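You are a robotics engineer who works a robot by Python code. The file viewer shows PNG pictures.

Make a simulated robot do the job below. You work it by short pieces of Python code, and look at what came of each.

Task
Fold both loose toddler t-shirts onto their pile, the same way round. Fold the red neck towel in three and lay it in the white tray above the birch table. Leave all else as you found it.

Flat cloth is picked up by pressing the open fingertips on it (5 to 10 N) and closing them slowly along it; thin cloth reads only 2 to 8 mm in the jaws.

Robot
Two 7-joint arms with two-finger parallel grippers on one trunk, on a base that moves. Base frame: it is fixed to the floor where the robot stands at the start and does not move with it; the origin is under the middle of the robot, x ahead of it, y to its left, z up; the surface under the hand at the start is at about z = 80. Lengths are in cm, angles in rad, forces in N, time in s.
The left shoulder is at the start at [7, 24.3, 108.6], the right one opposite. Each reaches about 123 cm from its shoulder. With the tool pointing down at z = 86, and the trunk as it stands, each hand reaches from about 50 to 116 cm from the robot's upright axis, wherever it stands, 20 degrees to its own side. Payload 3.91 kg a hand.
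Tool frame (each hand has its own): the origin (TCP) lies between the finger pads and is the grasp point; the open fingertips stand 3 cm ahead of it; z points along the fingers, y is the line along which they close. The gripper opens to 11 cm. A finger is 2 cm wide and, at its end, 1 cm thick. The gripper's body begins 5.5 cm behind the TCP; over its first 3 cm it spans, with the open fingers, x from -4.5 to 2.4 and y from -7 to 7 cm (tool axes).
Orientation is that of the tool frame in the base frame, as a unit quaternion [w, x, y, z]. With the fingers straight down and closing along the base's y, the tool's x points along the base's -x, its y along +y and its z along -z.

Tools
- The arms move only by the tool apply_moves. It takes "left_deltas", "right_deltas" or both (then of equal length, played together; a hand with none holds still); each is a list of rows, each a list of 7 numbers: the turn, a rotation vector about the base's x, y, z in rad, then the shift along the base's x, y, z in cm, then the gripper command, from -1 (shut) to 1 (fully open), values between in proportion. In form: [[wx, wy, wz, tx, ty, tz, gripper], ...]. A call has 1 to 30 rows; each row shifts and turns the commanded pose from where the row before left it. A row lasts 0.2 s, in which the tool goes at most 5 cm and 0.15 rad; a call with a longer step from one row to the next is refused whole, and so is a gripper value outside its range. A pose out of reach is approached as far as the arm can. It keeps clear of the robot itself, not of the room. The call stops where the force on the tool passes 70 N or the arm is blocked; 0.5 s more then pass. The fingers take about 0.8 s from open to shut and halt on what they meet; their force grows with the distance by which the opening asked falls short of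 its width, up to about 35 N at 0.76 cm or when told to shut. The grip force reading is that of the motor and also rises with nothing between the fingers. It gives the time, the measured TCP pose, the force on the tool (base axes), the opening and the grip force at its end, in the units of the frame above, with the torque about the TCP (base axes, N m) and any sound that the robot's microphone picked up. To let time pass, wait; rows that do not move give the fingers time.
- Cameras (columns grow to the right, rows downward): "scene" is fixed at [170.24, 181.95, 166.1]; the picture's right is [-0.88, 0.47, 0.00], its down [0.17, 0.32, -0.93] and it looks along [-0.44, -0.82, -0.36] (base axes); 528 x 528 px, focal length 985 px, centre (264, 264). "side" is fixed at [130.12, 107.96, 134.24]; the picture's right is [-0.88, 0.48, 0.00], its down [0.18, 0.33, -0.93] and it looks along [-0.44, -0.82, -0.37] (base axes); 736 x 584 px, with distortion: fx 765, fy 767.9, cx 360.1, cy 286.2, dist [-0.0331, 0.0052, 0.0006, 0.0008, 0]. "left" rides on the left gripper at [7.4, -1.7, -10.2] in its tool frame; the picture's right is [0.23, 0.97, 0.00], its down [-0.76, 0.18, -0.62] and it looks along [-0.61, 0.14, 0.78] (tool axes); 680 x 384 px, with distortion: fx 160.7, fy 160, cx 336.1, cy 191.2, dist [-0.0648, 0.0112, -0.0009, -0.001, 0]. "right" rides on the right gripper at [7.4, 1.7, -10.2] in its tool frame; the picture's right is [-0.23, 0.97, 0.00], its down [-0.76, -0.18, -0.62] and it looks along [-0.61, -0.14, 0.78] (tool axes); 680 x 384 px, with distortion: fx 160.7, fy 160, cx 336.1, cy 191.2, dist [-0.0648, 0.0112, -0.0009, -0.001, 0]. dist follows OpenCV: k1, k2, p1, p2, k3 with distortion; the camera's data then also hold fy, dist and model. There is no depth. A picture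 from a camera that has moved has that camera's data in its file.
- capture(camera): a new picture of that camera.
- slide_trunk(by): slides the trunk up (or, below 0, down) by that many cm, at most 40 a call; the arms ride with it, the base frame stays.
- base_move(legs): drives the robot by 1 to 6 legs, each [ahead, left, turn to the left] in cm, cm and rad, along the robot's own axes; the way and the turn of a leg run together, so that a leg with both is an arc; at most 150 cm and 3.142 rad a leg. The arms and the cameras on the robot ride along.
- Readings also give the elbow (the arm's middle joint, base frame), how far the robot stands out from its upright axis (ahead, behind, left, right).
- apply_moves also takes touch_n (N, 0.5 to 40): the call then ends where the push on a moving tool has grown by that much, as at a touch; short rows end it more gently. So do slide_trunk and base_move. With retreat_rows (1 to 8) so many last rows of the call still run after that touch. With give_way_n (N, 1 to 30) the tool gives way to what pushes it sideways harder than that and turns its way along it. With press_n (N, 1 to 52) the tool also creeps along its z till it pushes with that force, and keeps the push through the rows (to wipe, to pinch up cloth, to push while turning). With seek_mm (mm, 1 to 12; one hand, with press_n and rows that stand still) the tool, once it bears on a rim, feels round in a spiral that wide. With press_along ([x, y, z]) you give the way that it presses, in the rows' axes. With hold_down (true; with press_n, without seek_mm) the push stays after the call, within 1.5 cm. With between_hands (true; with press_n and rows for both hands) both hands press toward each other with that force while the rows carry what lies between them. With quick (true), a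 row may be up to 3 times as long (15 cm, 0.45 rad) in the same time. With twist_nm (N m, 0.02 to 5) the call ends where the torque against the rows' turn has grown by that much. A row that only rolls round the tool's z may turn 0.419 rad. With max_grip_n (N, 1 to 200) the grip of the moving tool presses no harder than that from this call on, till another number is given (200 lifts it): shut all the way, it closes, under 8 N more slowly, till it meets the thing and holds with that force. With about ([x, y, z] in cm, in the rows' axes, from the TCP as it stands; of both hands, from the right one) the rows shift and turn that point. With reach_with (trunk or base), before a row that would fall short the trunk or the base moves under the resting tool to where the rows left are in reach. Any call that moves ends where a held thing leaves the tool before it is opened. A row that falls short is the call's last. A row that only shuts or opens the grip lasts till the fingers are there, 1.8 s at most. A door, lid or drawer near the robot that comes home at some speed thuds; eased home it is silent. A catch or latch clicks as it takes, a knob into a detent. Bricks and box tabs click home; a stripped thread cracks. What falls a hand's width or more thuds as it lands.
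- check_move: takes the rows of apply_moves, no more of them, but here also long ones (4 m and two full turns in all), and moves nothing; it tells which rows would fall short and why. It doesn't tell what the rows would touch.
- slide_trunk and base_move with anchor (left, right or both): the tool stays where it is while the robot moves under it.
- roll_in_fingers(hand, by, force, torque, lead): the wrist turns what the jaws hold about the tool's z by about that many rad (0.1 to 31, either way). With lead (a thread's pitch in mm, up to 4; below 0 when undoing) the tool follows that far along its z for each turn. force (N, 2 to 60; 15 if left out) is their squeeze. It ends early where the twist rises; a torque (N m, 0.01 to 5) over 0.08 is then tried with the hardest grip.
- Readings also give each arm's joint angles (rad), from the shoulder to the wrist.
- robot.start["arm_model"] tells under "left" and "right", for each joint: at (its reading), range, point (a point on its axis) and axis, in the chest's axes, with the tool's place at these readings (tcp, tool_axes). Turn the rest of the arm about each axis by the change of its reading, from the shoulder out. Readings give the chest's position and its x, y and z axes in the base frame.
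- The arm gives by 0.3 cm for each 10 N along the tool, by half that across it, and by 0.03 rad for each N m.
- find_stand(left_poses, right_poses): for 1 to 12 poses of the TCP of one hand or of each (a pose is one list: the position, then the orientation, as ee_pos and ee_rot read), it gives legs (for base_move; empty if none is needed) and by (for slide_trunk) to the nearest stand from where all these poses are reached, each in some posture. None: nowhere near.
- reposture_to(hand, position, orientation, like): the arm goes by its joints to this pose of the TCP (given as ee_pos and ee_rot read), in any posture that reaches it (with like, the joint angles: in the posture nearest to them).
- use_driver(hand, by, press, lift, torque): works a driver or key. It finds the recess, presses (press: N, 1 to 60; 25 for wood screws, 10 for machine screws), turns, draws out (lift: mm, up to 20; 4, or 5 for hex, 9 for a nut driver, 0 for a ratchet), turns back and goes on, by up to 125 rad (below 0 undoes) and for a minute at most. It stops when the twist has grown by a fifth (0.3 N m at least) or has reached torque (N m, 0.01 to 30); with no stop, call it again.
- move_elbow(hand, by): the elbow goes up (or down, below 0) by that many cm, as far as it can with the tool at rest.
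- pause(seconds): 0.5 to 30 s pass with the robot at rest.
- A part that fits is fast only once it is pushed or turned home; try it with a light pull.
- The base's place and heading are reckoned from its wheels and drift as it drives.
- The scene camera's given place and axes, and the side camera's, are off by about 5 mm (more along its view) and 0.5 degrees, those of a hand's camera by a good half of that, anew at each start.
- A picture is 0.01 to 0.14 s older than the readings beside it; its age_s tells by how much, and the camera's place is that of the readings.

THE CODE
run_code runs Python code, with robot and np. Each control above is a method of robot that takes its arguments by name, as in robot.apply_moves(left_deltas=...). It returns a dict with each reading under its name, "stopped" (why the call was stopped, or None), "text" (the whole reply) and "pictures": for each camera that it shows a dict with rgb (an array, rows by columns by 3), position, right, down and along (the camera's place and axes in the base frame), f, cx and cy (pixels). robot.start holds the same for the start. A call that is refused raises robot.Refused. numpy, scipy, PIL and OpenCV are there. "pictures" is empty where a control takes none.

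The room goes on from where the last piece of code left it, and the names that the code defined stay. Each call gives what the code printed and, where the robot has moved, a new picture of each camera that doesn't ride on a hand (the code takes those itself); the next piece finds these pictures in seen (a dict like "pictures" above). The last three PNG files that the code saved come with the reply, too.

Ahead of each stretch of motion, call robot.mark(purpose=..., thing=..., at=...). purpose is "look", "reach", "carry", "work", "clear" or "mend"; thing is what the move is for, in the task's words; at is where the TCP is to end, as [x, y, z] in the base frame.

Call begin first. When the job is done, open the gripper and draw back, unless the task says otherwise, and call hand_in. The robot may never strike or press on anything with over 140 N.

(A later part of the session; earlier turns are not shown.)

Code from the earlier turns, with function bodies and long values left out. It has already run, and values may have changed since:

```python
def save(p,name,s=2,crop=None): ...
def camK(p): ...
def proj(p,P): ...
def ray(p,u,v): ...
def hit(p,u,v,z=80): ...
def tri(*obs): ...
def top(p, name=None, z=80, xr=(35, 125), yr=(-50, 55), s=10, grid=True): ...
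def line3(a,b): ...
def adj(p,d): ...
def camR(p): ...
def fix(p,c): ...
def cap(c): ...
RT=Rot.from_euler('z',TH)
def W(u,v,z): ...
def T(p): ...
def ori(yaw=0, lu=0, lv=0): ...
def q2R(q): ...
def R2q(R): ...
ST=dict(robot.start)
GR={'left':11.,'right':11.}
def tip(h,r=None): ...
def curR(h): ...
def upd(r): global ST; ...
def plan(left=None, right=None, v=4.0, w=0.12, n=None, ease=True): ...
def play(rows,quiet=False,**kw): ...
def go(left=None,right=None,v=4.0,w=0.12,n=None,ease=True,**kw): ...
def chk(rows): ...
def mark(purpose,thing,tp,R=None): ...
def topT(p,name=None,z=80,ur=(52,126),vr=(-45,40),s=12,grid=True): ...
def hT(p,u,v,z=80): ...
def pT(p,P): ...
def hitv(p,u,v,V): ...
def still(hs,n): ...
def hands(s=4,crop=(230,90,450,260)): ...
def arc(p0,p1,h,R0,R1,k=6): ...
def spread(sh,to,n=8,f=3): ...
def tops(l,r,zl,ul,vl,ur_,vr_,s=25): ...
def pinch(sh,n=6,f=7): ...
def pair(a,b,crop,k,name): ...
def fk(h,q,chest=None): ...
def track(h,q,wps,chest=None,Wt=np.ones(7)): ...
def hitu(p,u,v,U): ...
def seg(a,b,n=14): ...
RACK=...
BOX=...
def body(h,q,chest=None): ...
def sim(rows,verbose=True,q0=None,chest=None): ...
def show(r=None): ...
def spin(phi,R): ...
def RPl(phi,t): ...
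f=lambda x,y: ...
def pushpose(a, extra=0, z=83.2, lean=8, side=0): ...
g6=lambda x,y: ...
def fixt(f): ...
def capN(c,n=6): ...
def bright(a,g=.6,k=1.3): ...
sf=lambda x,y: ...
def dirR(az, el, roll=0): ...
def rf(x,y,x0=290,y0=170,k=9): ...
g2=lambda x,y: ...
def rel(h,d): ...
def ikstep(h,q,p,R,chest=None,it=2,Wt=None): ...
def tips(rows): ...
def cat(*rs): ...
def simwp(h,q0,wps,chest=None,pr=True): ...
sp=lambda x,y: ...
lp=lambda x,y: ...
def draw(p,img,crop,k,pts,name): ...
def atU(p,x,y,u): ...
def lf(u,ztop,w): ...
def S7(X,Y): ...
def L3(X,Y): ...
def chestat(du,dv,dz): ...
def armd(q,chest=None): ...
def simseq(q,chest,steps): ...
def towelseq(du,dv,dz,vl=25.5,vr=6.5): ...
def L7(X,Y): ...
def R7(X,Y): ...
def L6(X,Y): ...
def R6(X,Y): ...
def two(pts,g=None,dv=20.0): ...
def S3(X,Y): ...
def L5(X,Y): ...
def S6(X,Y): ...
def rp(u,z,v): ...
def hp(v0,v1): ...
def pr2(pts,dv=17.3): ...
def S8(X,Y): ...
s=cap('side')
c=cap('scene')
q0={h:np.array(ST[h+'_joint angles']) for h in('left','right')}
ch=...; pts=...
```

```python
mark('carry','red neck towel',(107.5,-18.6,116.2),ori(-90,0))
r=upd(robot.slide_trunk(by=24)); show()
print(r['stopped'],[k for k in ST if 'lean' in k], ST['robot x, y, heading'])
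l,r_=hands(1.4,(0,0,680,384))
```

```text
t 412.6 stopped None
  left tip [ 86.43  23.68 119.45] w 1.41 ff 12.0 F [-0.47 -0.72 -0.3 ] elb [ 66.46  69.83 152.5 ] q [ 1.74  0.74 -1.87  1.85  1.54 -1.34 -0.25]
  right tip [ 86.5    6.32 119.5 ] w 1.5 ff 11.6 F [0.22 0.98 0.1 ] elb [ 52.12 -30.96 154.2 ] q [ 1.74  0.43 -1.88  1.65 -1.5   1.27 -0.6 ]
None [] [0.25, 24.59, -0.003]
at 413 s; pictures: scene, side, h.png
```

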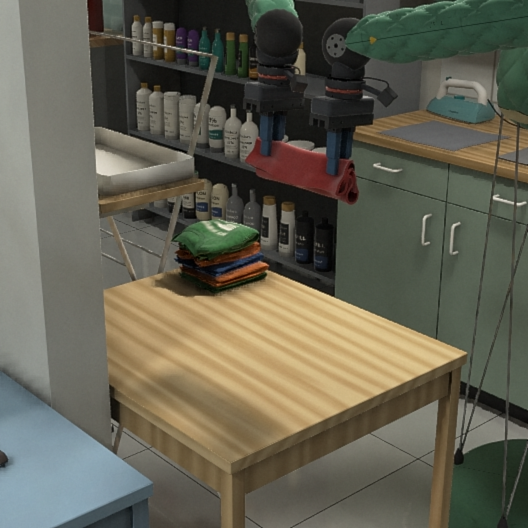

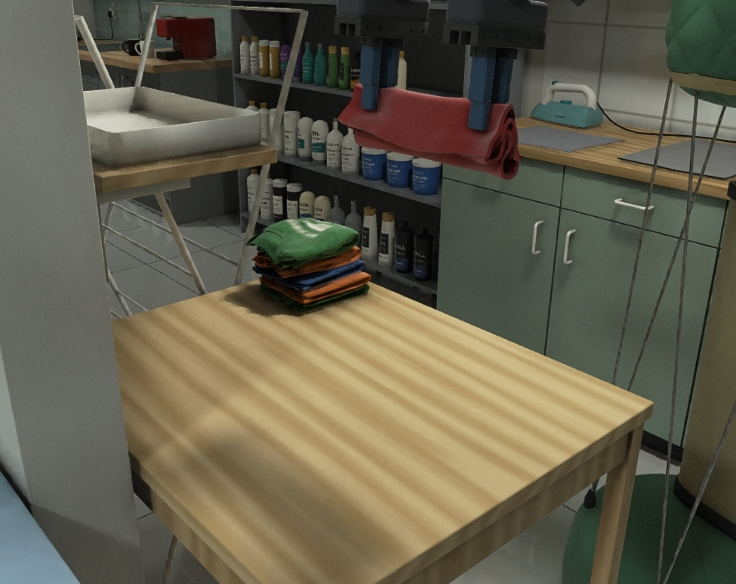

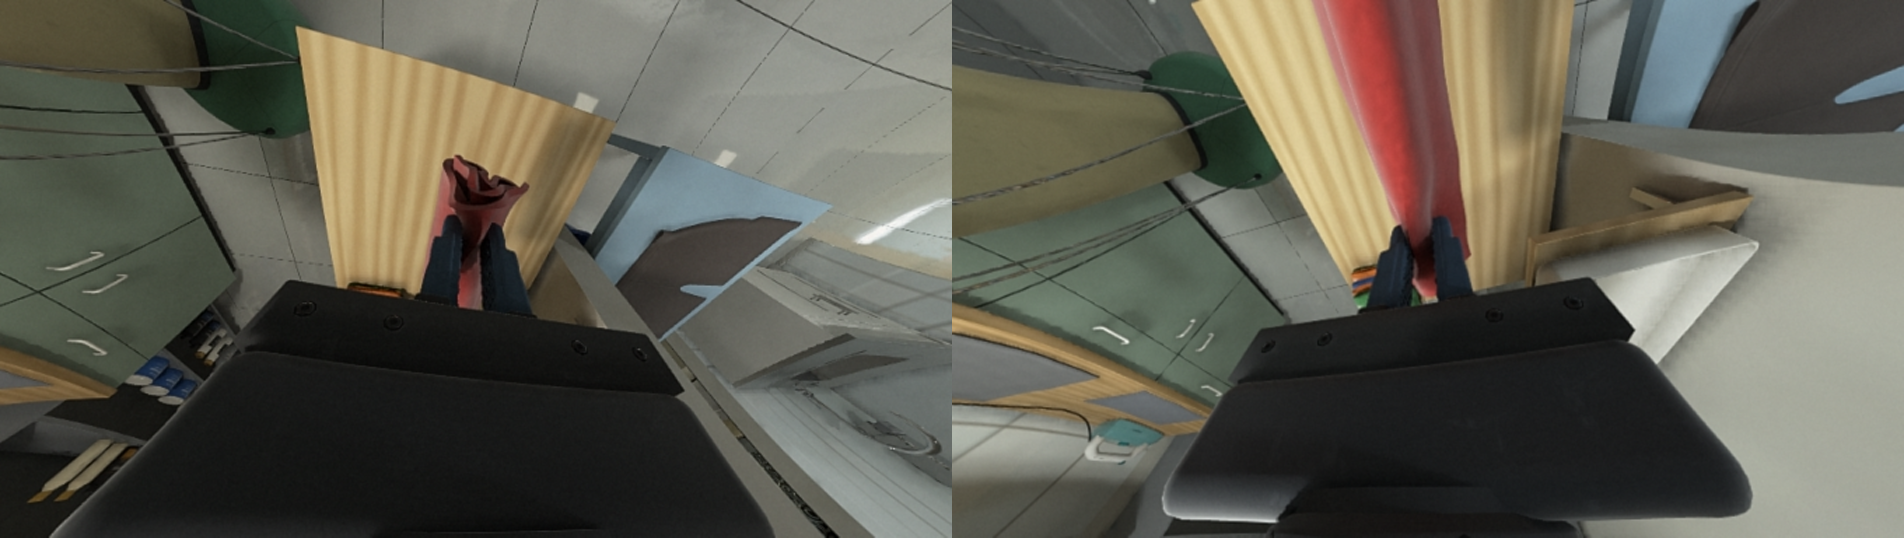

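```python
r0=r_; l0=l
d=RT.apply([5,-8,0])
r=upd(robot.base_move(legs=[[float(d[0]),float(d[1]),0]])); show()
print(r['stopped'],[k for k in ST if 'lean' in k], ST['robot x, y, heading'])
l1,r1=hands(1.4,(0,0,680,384))
rows=plan(**two([(92.5,3,125.5,ori(-90,-5)),(99,-10,126,ori(-90,-3)),(105,-18.6,124.5,ori(-90,0))],0,17.25),v=3.2)
q=sim(rows)
```

```text
t 415.0 stopped None
  left tip [ 91.4   15.72 119.52] w 1.41 ff 11.5 F [-0.17 -0.78 -0.2 ] elb [ 71.37  61.97 152.6 ] q [ 1.74  0.74 -1.87  1.85  1.54 -1.34 -0.24]
  right tip [ 91.56  -1.63 119.53] w 1.5 ff 11.5 F [-0.06  0.63 -0.1 ] elb [ 57.2  -38.96 154.3 ] q [ 1.74  0.43 -1.89  1.65 -1.51  1.27 -0.59]
None [] [7.23, 18.02, -0.002]
12 rows; tight: {'arms': (2.46, 4, 'wrist/cam')}
    left elbow [ 77.54  32.2  151.69] [ 1.68  0.18 -1.77  1.06  1.74 -1.47 -0.49]
    right elbow [ 56.45 -41.59 152.87] [ 1.72  0.48 -1.85  1.1  -1.36  1.43 -1.2 ]
at 415 s; pictures: scene, side, h.png
```

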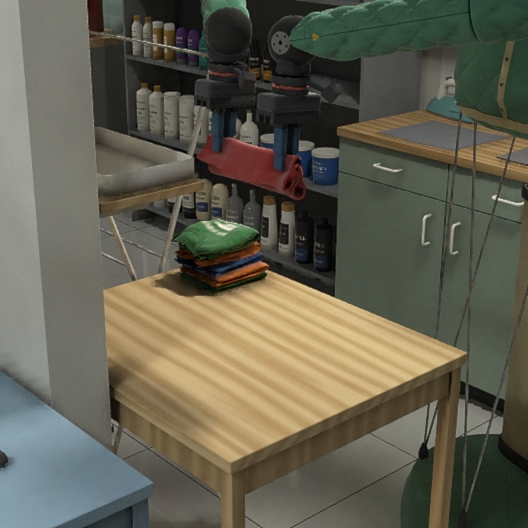

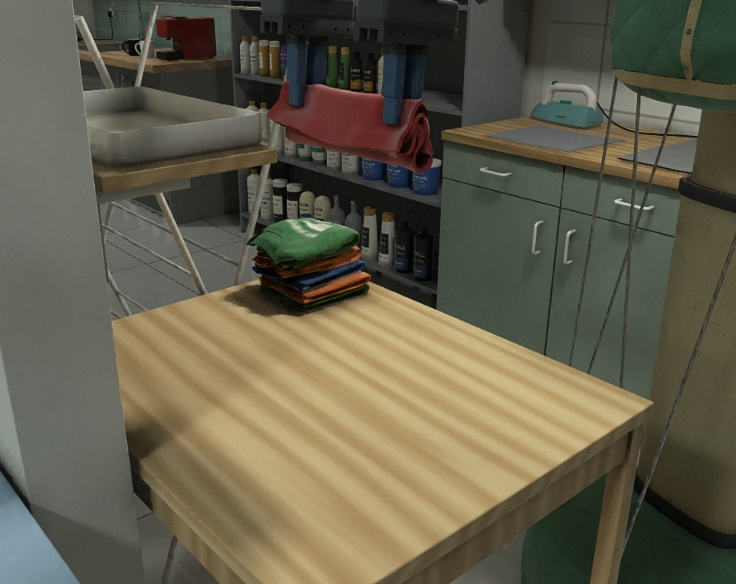

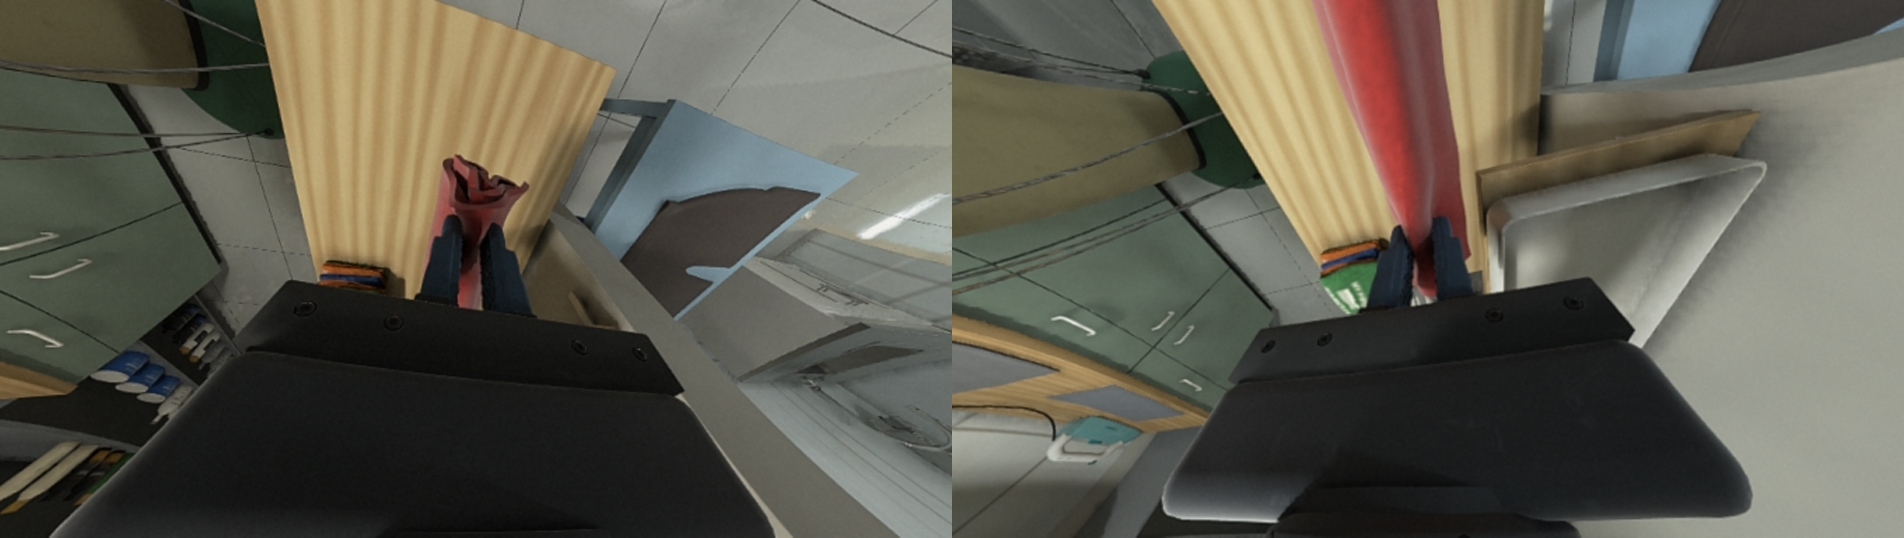

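```python
for x,y in[(384,148),(580.7,119),(396,142),(570,112)]: print(hT(r1,x,y,118.6))
print(hT(r0,575,174,118.6))
try: print(tri([(r0,575,174),(r1,580.7,119)]))
except Exception as e: print(e)
r=play(rows)
print([k for k in ST if 'lean' in k])
l2,r2=hands(1.45,(0,0,680,384))
```

```text
[ 96.29  -1.15 118.6 ]
[116.52  -2.94 118.6 ]
[ 97.46  -0.83 118.6 ]
[114.81  -1.88 118.6 ]
[116.49  -3.   118.6 ]
not enough values to unpack (expected 3, got 2)
t 418.5 stopped None
  left tip [105.07 -10.03 124.41] w 1.38 ff 11.3 F [ 0.2  -0.04 -0.3 ] elb [ 76.78  32.9  152.  ] q [ 1.68  0.19 -1.77  1.07  1.74 -1.46 -0.48]
  right tip [105.01 -27.3  124.44] w 1.5 ff 11.5 F [-0.15  0.24 -0.2 ] elb [ 55.48 -41.65 153.  ] q [ 1.72  0.49 -1.84  1.12 -1.38  1.44 -1.19]
[]
at 419 s; pictures: scene, side, h.png
```

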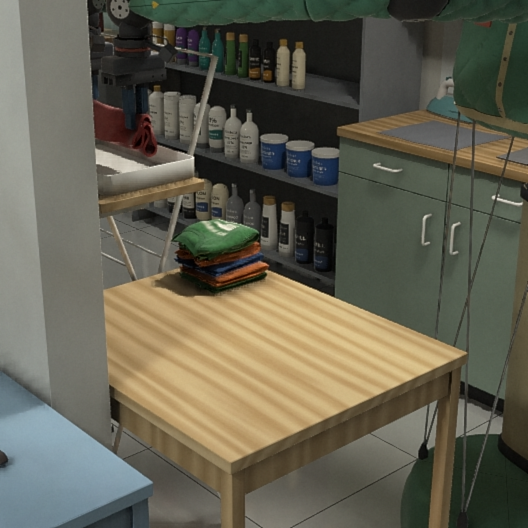

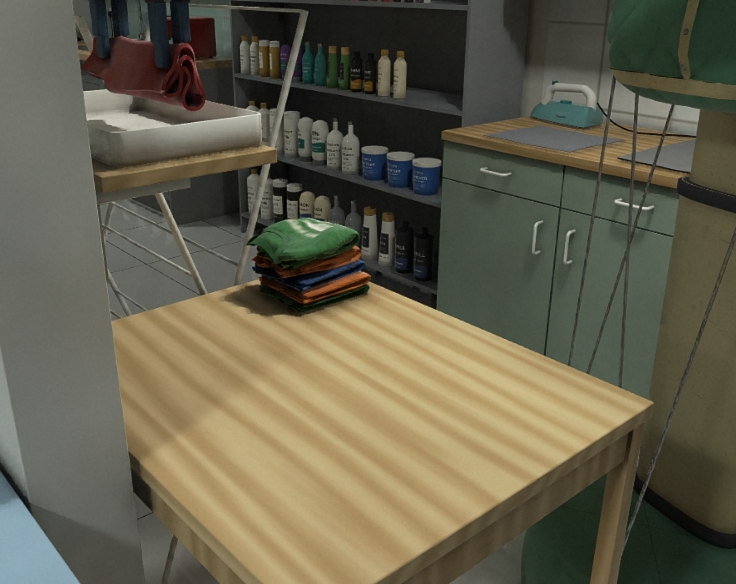

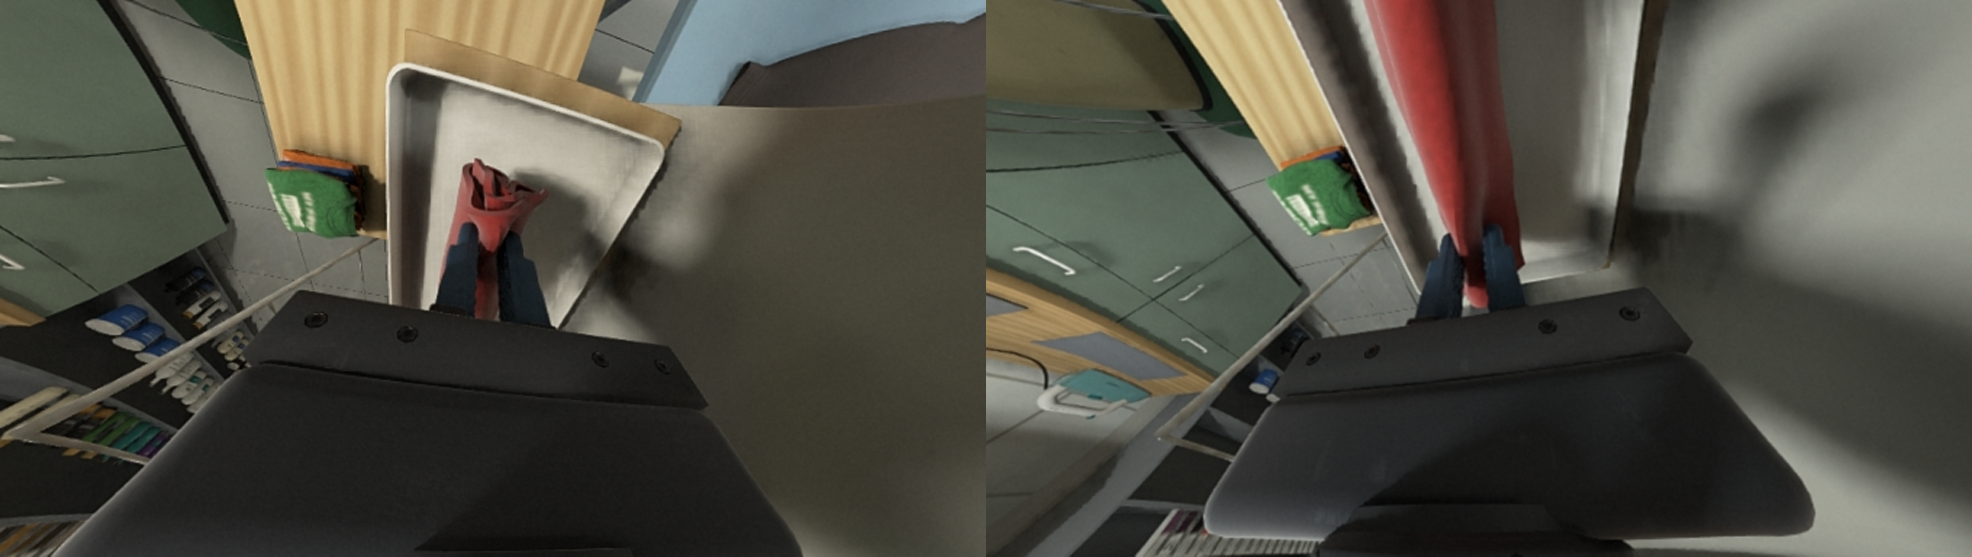

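```python
save(l2,'a.png',6,(250,10,490,240))
save(r2,'b.png',6,(230,0,490,230))
s=cap('side');save(s,'s.png',7,(70,0,290,200))
```

```text
at 419 s; pictures: a.png, b.png, s.png
```

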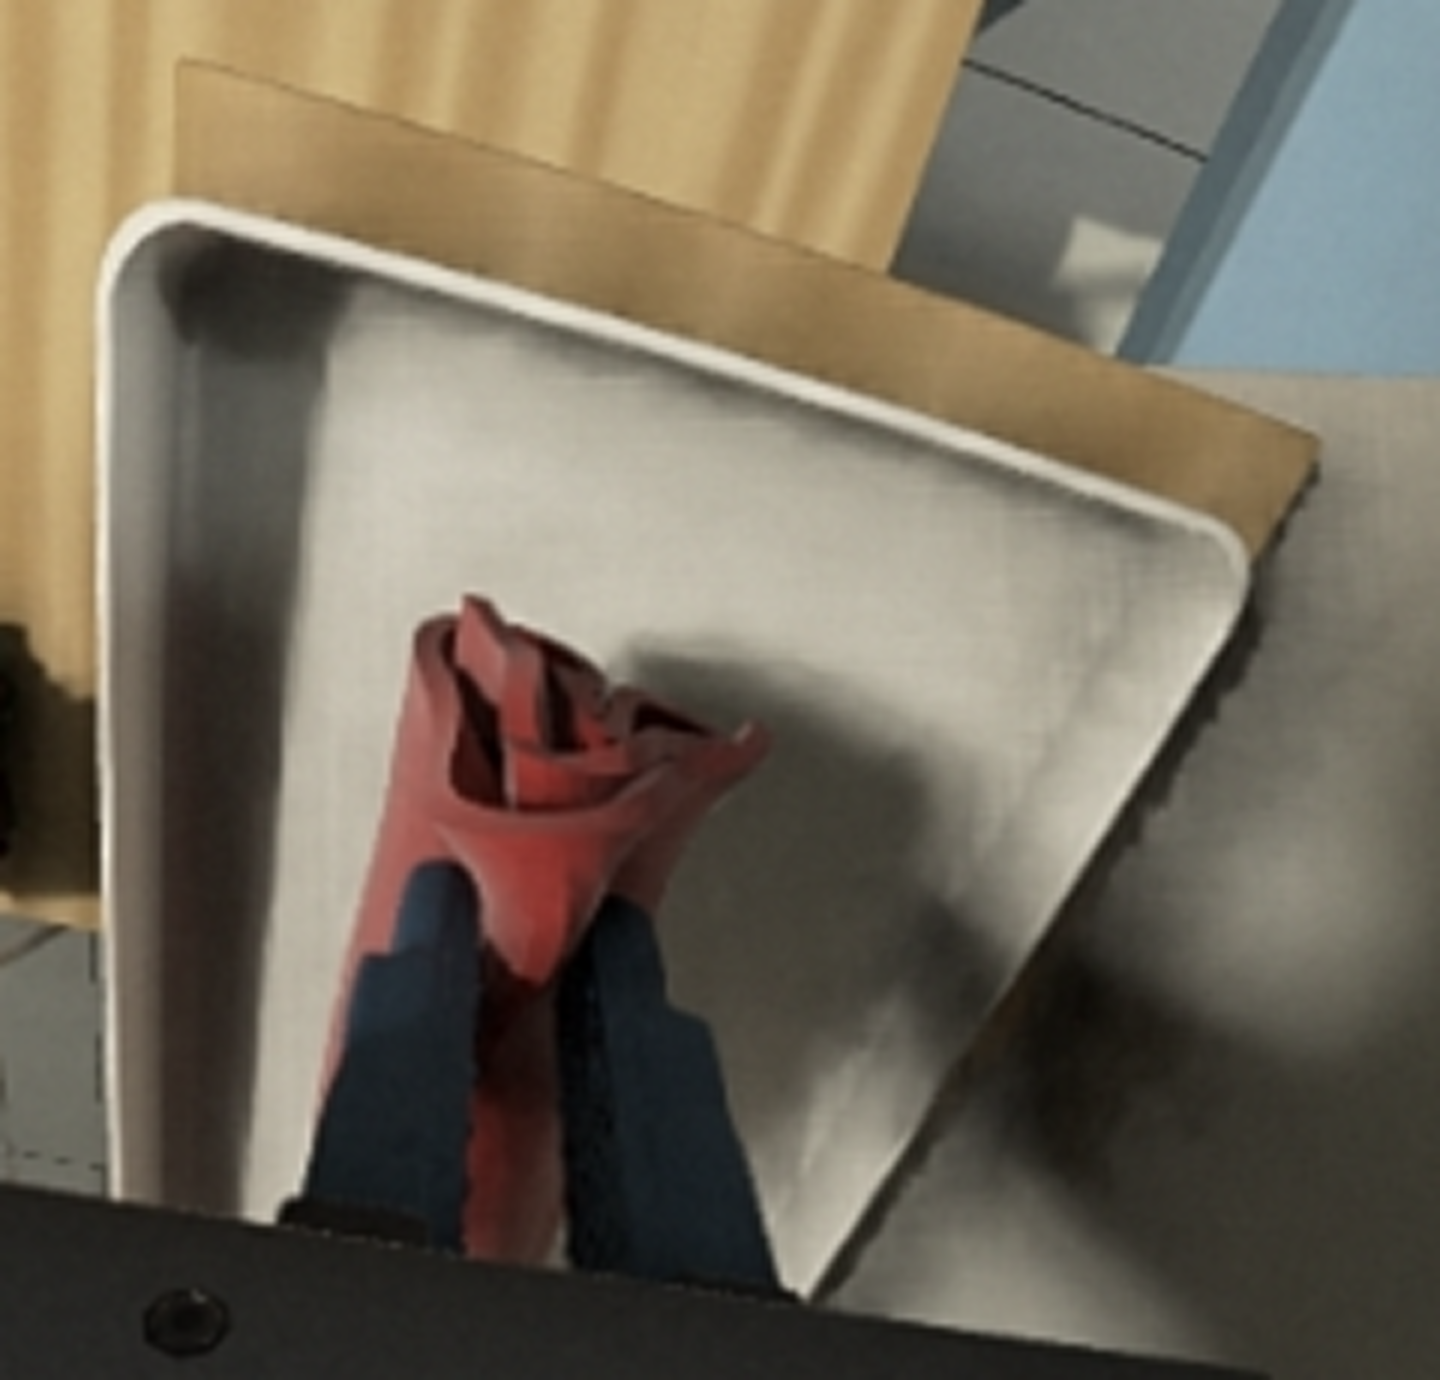

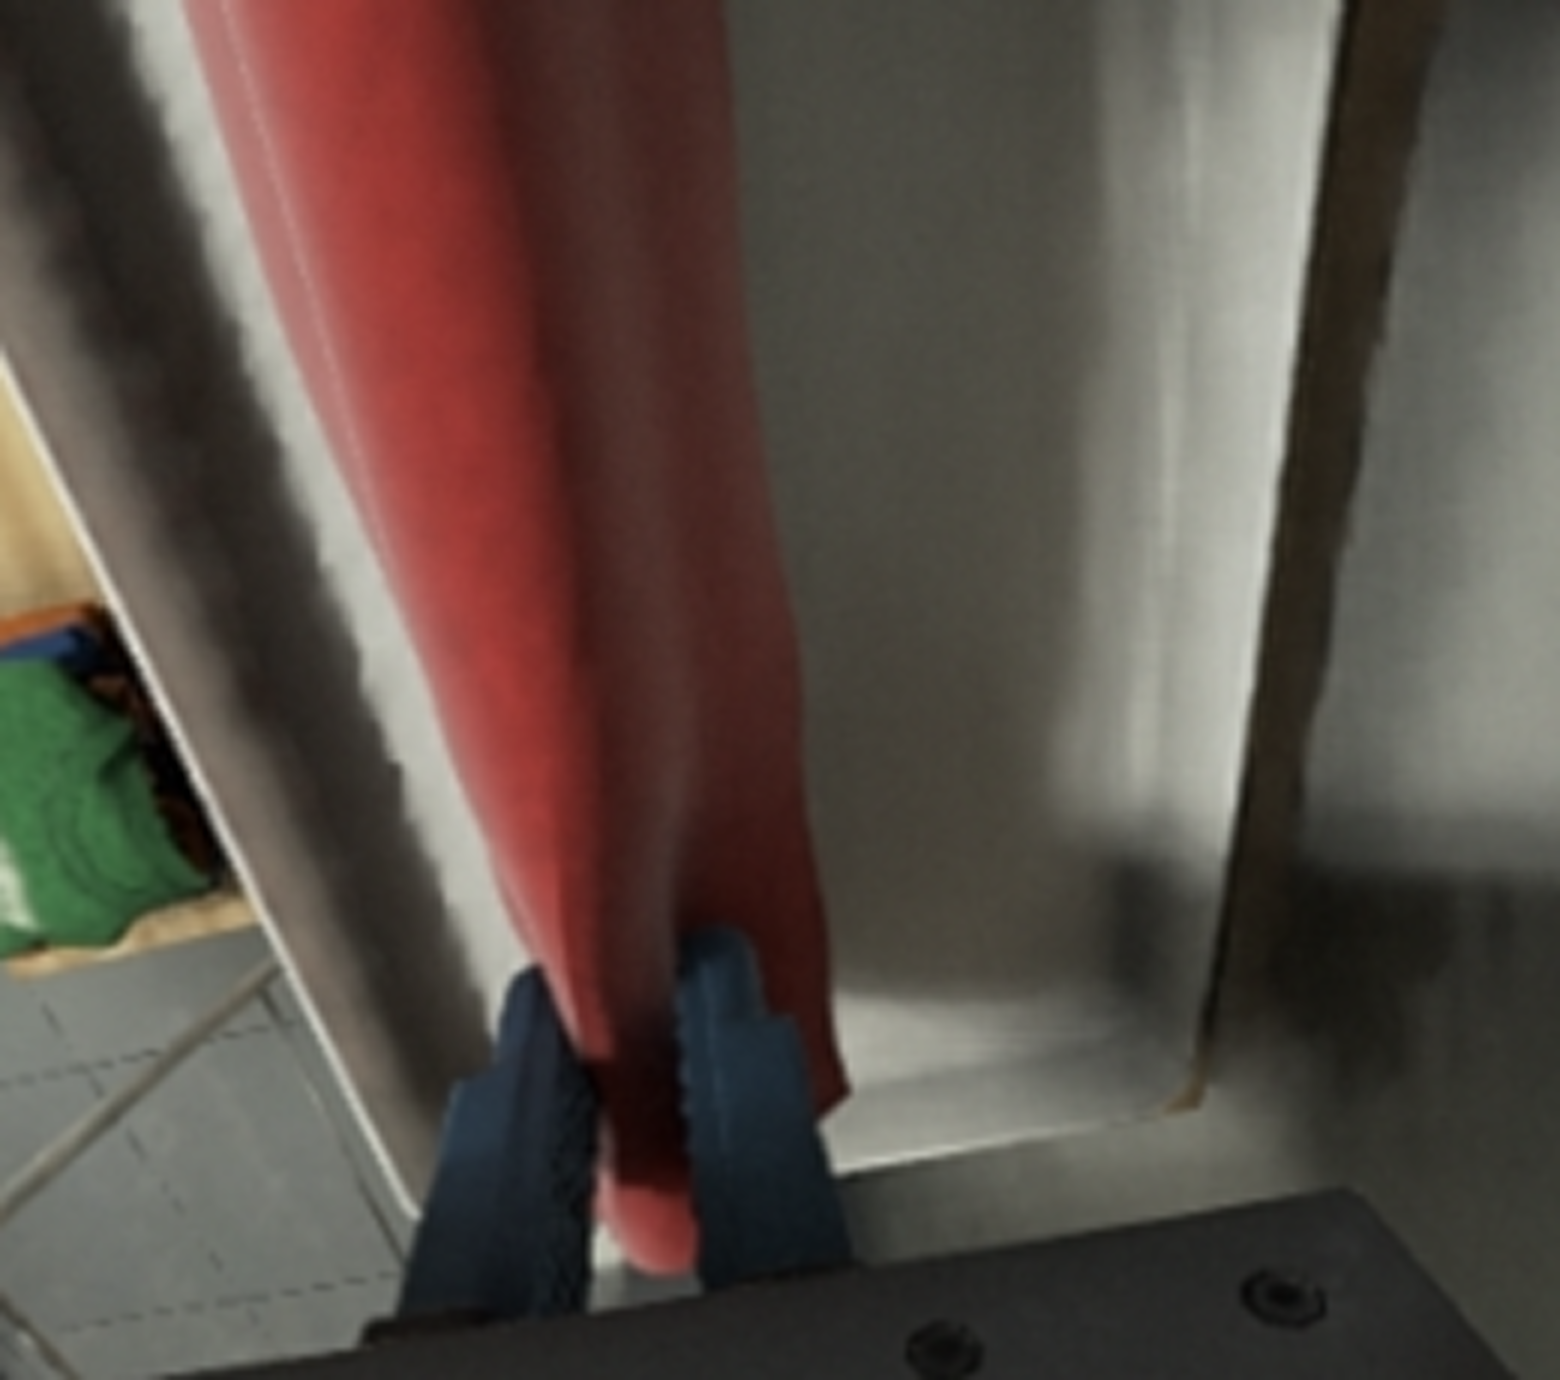

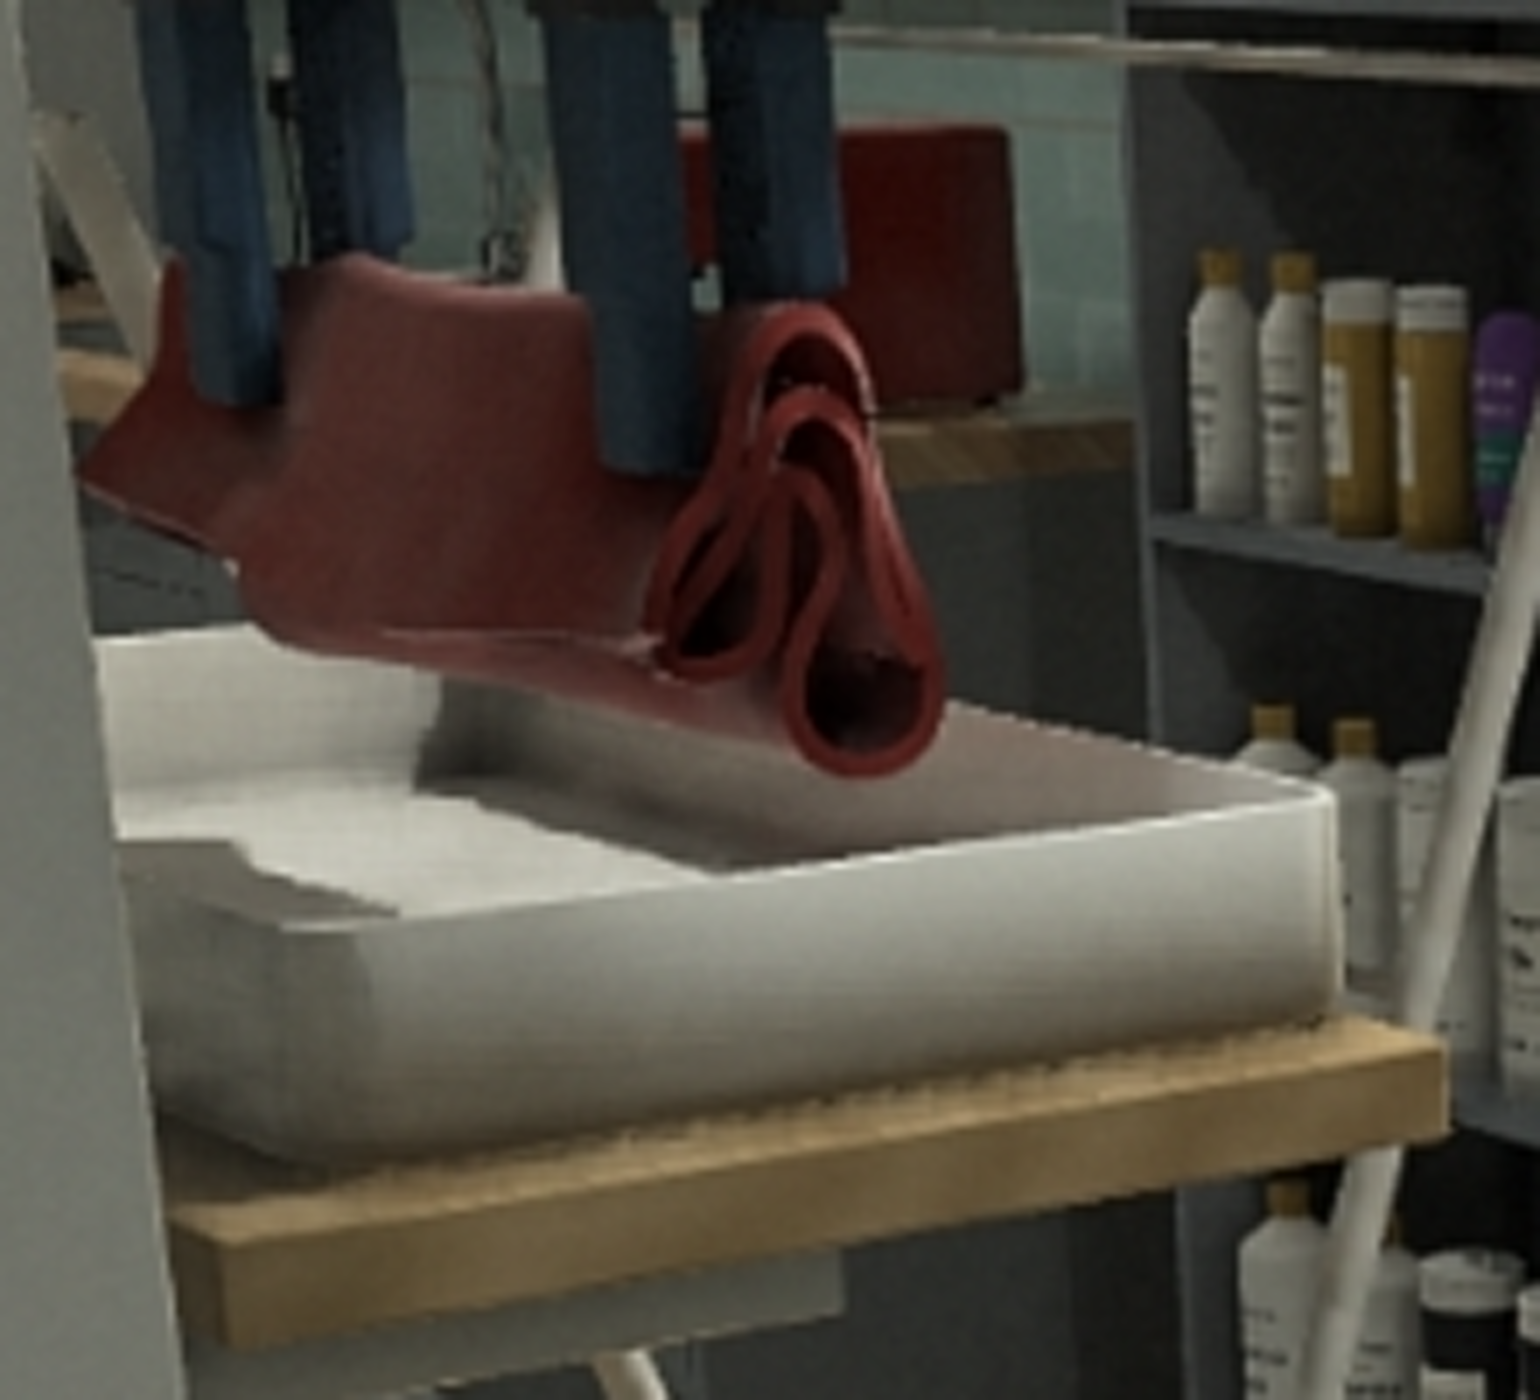

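```python
A=lambda x,y:(250+x/6-.5,10+y/6-.5); B=lambda x,y:(230+x/6-.5,y/6-.5); S=lambda x,y:(70+x/7-.5,y/7-.5)
X,e=tri((l2,*A(178,58)),(s,*S(1447,1045)));print('shelf near corner',T(X),e)
X,e=tri((l2,*A(1322,440)),(s,*S(228,1243)));print('shelf far corner',T(X),e)
X,e=tri((l2,*A(178,58)),(r1,(1477-952)/1.4,172/1.4));print('shelf near corner',T(X),e)
X,e=tri((l2,*A(135,222)),(s,*S(1328,795)));print('rim near corner',T(X),e)
X,e=tri((l2,*A(1240,545)),(s,*S(290,925)));print('rim far corner',T(X),e)
X,e=tri((l2,*A(1240,545)),(r1,580.7,116));print('rim far corner',T(X),e)
for z in(118.6,119.2):
  print(z,[np.round(hT(l2,*A(*p),z)[:2],1).tolist() for p in[(105,400),(115,1150),(300,230),(1100,490),(1200,680),(820,1280)]])
  print(z,[np.round(hT(r2,*B(*p),z)[:2],1).tolist() for p in[(10,370),(400,1190),(860,1170),(1150,1112),(1210,1020),(1340,20)]])
X,e=tri((l2,*A(765,735)),(s,*S(655,650)));print('flap corner',T(X),e)
X,e=tri((l2,*A(470,600)),(s,*S(925,640)));print('inner corner',T(X),e)
def atV(p,x,y,v):
    d=RT.inv().apply(ray(p,x,y));o=T(p['position']);return o+d*(v-o[1])/d[1]
for p in[(865,778),(700,680),(945,690),(780,700),(800,305),(650,472)]: print(p,atV(s,*S(*p),-6.2))
print(pT(s,(105+1.2,-10,124.41)), S(650,472))
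```

```text
shelf near corner [ 96.97  -0.29 114.59] [0.09341952647668302, 0.09341952647667984]
shelf far corner [119.52  -0.23 114.56] [0.01961417399195366, 0.01961417399193338]
shelf near corner [ 96.75  -0.13 114.01] [0.05181213963873811, 0.05181213963874524]
rim near corner [ 97.63  -2.73 118.71] [0.11013512167201923, 0.11013512167204804]
rim far corner [116.71  -2.61 118.52] [0.33683980913545297, 0.33683980913546535]
rim far corner [116.17  -2.52 118.69] [0.0505883468257326, 0.05058834682574737]
118.6 [[97.1, -5.1], [97.0, -21.8], [99.9, -2.2], [113.3, -2.4], [117.0, -4.7], [117.1, -22.3]]
118.6 [[97.1, -16.8], [96.9, -34.3], [108.6, -36.3], [115.9, -36.1], [117.1, -33.6], [117.0, -17.3]]
119.2 [[97.3, -5.0], [97.2, -21.2], [100.0, -2.3], [113.0, -2.4], [116.6, -4.6], [116.6, -21.7]]
119.2 [[97.3, -16.9], [97.2, -33.9], [108.6, -35.8], [115.6, -35.6], [116.7, -33.2], [116.7, -17.4]]
flap corner [108.34  -6.95 121.66] [0.0331214331564829, 0.03312143315646534]
inner corner [103.48  -6.21 121.47] [0.10445785141776519, 0.10445785141777406]
(865, 778) [104.94  -6.2  119.28]
(700, 680) [107.91  -6.2  121.2 ]
(945, 690) [103.27  -6.2  120.61]
(780, 700) [106.45  -6.2  120.74]
(800, 305) [105.55  -6.2  127.11]
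(650, 472) [108.51  -6.2  124.62]
[165.19  64.72] (162.35714285714286, 66.92857142857143)
at 419 s; pictures: none, as the robot has not moved
```

```python
R=ori(-90,0)
rows=plan(**two([(103.6,-19.1,120.4,R),(106,-19.15,119.1,R),(109.0,-19.2,118.1,R),(108.5,-19.2,117.2,R)],0,17.25),v=1.1)
q=sim(rows)
r=play(rows)
l3,r3=hands(4,(230,60,470,250))
s=cap('side');save(s,'s.png',7,(70,20,290,200))
```

```text
12 rows; tight: {'left wall': (4.19, 9, 'body'), 'right wall': (4.27, 9, 'body'), 'arms': (2.58, 0, 'wrist/cam')}
    left elbow [ 77.53  28.92 147.32] [ 1.6   0.13 -1.79  0.92  1.72 -1.41 -0.57]
    right elbow [ 59.31 -38.65 148.14] [ 1.63  0.4  -1.85  0.94 -1.39  1.39 -1.27]
t 422.0 stopped None
  left tip [108.47 -10.54 117.33] w 1.32 ff 13.1 F [0.13 0.59 3.  ] elb [ 76.59  29.26 147.4 ] q [ 1.59  0.12 -1.78  0.91  1.7  -1.42 -0.58]
  right tip [108.48 -27.72 117.33] w 1.44 ff 12.8 F [-0.97 -0.19  5.  ] elb [ 58.62 -37.64 148.7 ] q [ 1.63  0.4  -1.85  0.93 -1.38  1.39 -1.28]
at 422 s; pictures: scene, side, h.png, s.png
```

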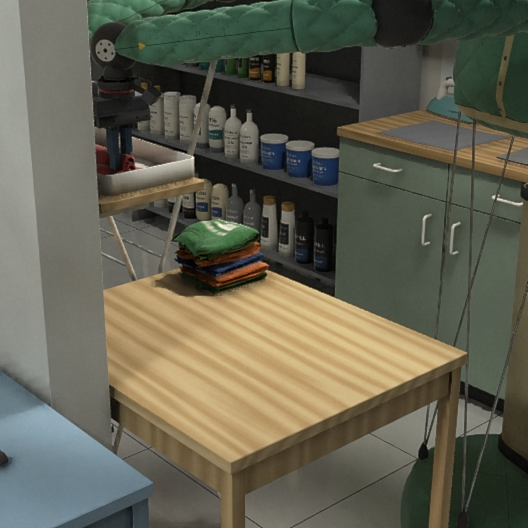

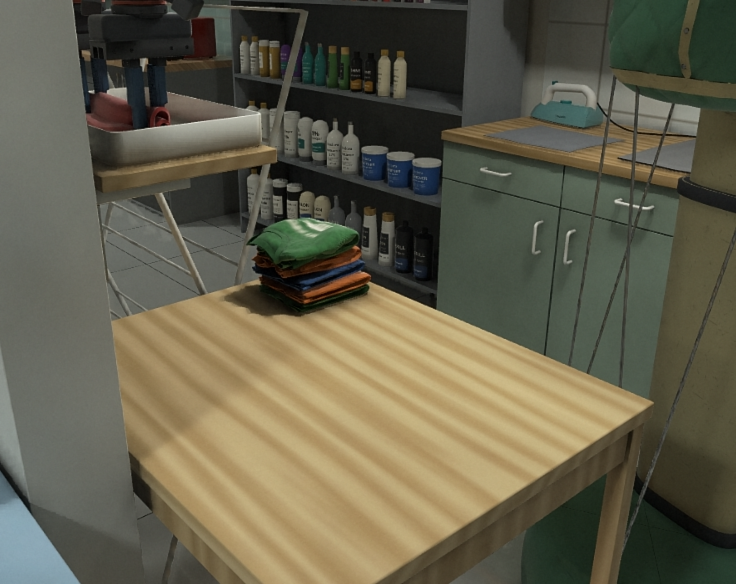

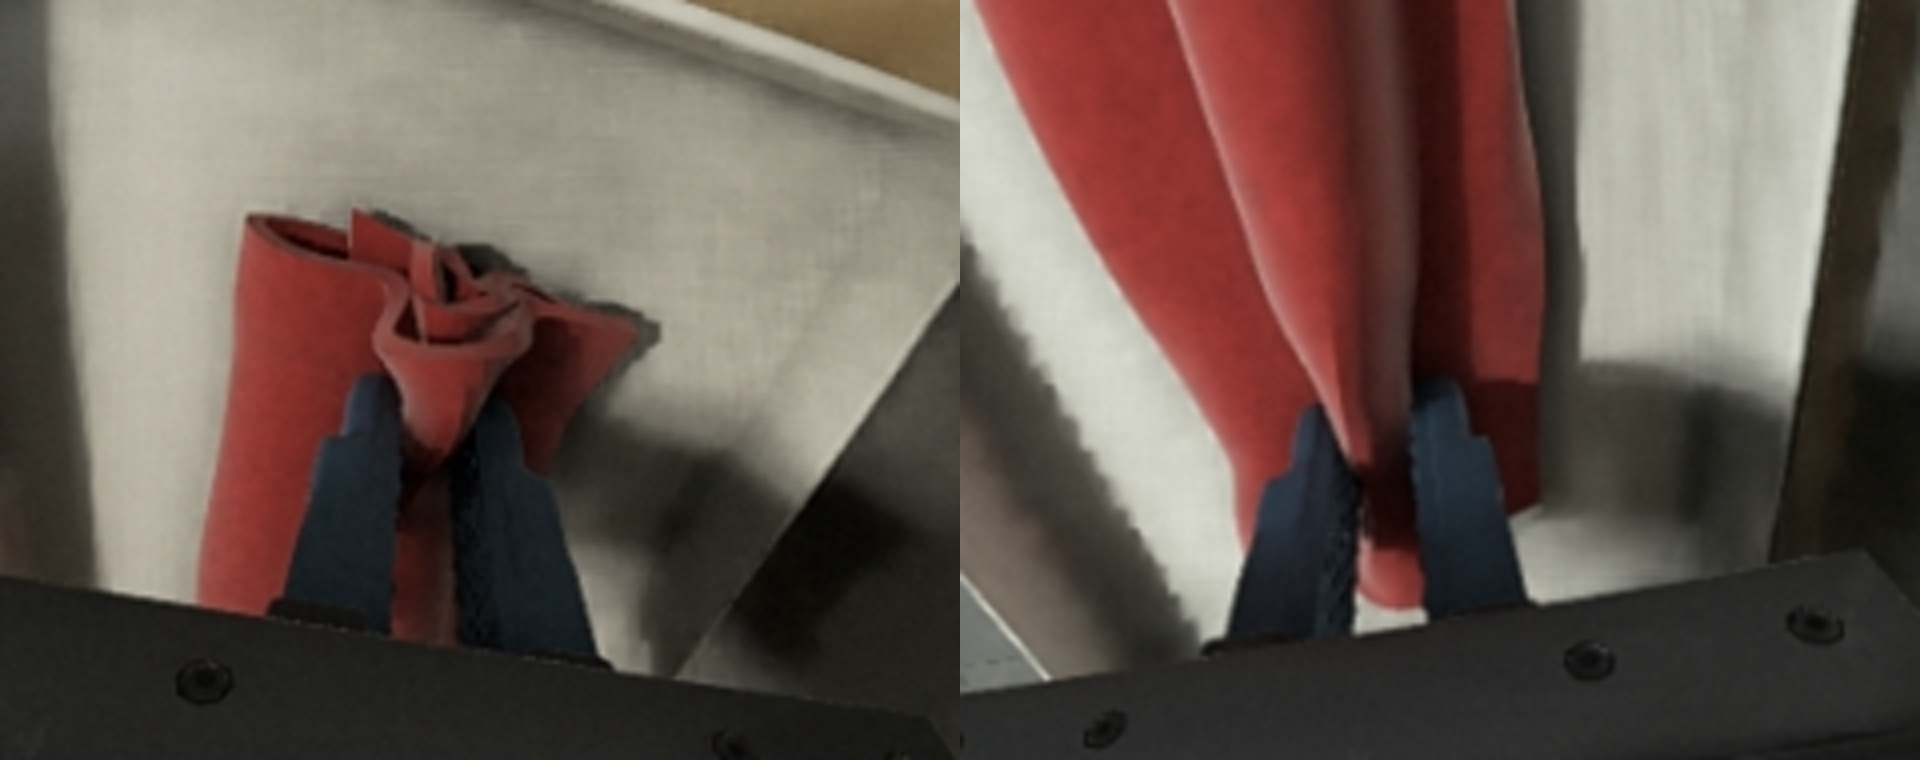

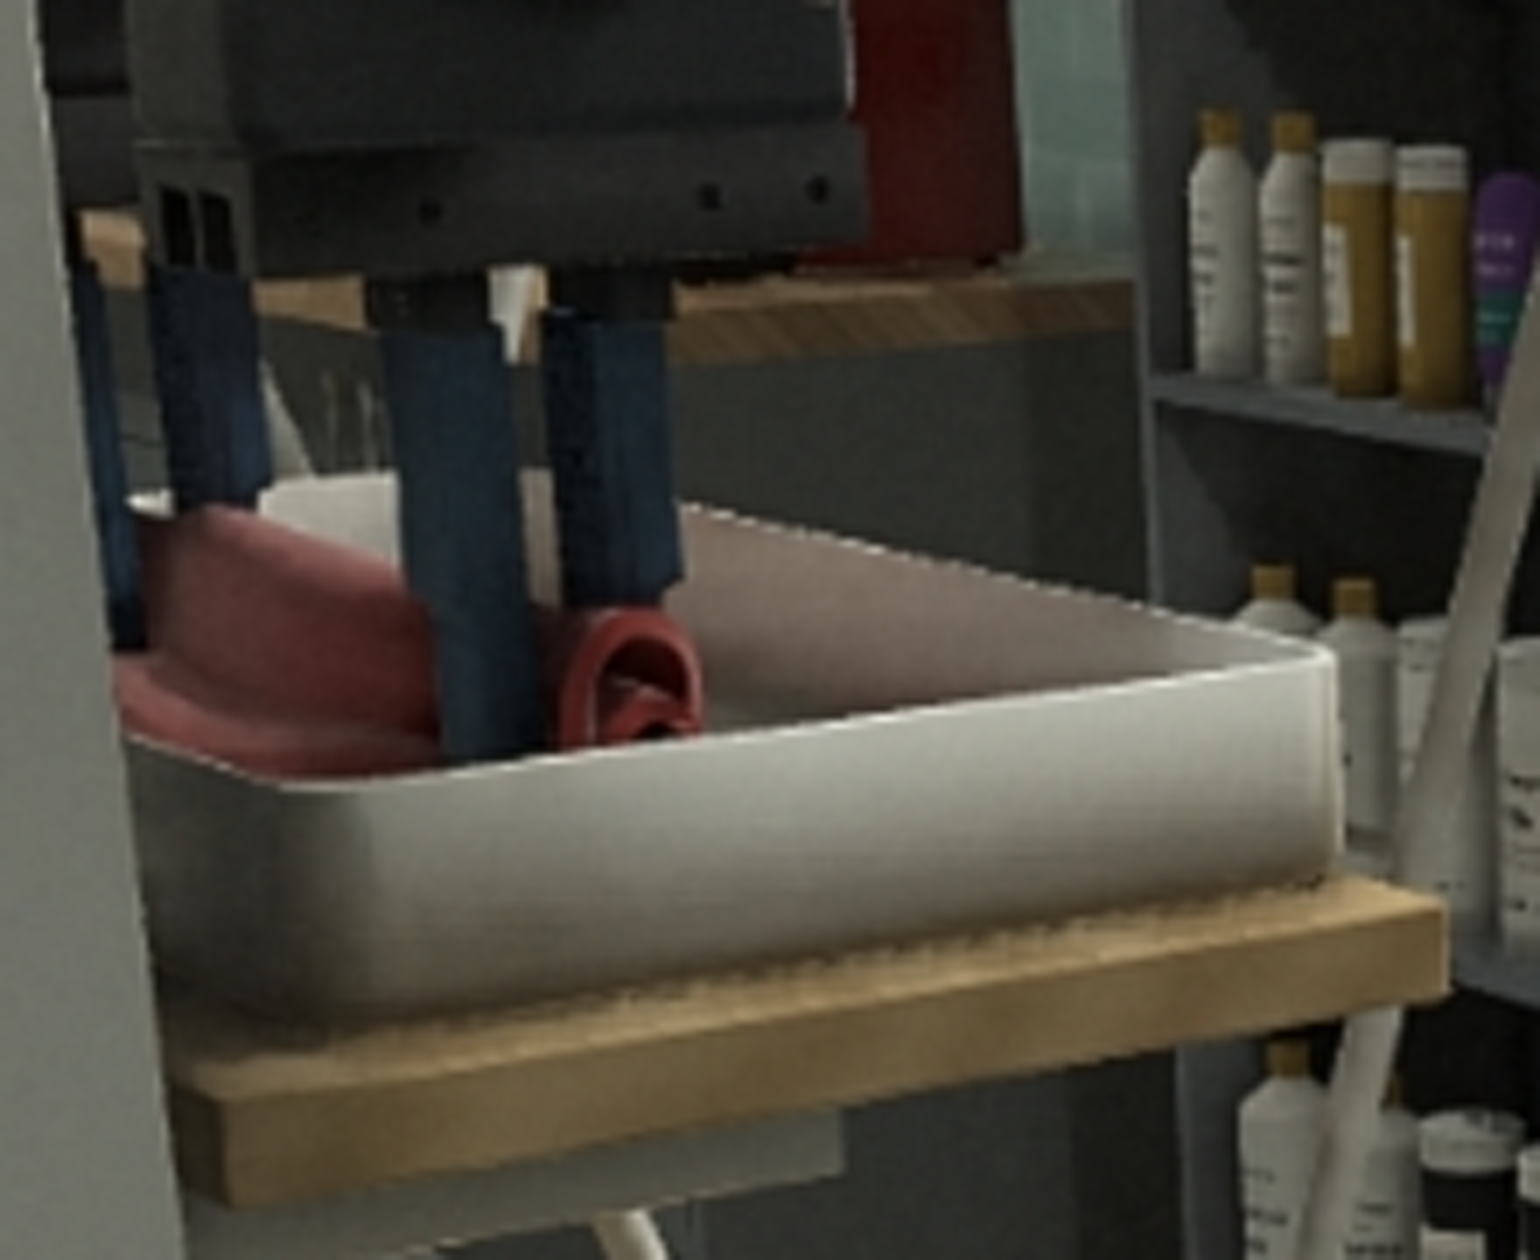

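```python
H=lambda x,y:(230+x/4-.5,60+y/4-.5)
print([np.round(hT(l3,*H(*p),116)[:2],1).tolist() for p in[(247,218),(200,600),(635,325),(560,440)]])
print([np.round(hT(r3,*H(p[0]-960,p[1]),116)[:2],1).tolist() for p in[(980,10),(1230,460),(1505,10),(1540,300),(1540,500)]])
mark('work','red neck towel',(108,-19.2,116),R)
GR['left']=GR['right']=1.3
r=spread({'left':(-.5,0,0),'right':(-.5,0,0)},{'left':6.8,'right':6.8},12,4.5)
l4,r4=hands(4,(215,60,465,250))
s=cap('side');save(s,'s.png',7,(70,20,290,200))
```

```text
[[104.0, -7.3], [103.2, -18.8], [112.7, -7.6], [112.1, -10.9]]
[[103.0, -18.0], [104.0, -28.2], [112.3, -20.3], [112.4, -25.8], [111.9, -31.4]]
t 434.7 stopped None
  left tip [108.01 -10.6  116.53] w 6.72 ff 0.0 F [0.09 0.39 3.7 ] elb [ 76.55  29.57 146.9 ] q [ 1.58  0.13 -1.77  0.92  1.69 -1.41 -0.57]
  right tip [108.03 -27.79 116.66] w 6.81 ff 0.2 F [-0.95  0.31  2.9 ] elb [ 58.3  -38.18 148.4 ] q [ 1.62  0.41 -1.85  0.95 -1.38  1.38 -1.28]
at 435 s; pictures: scene, side, h.png, s.png
```

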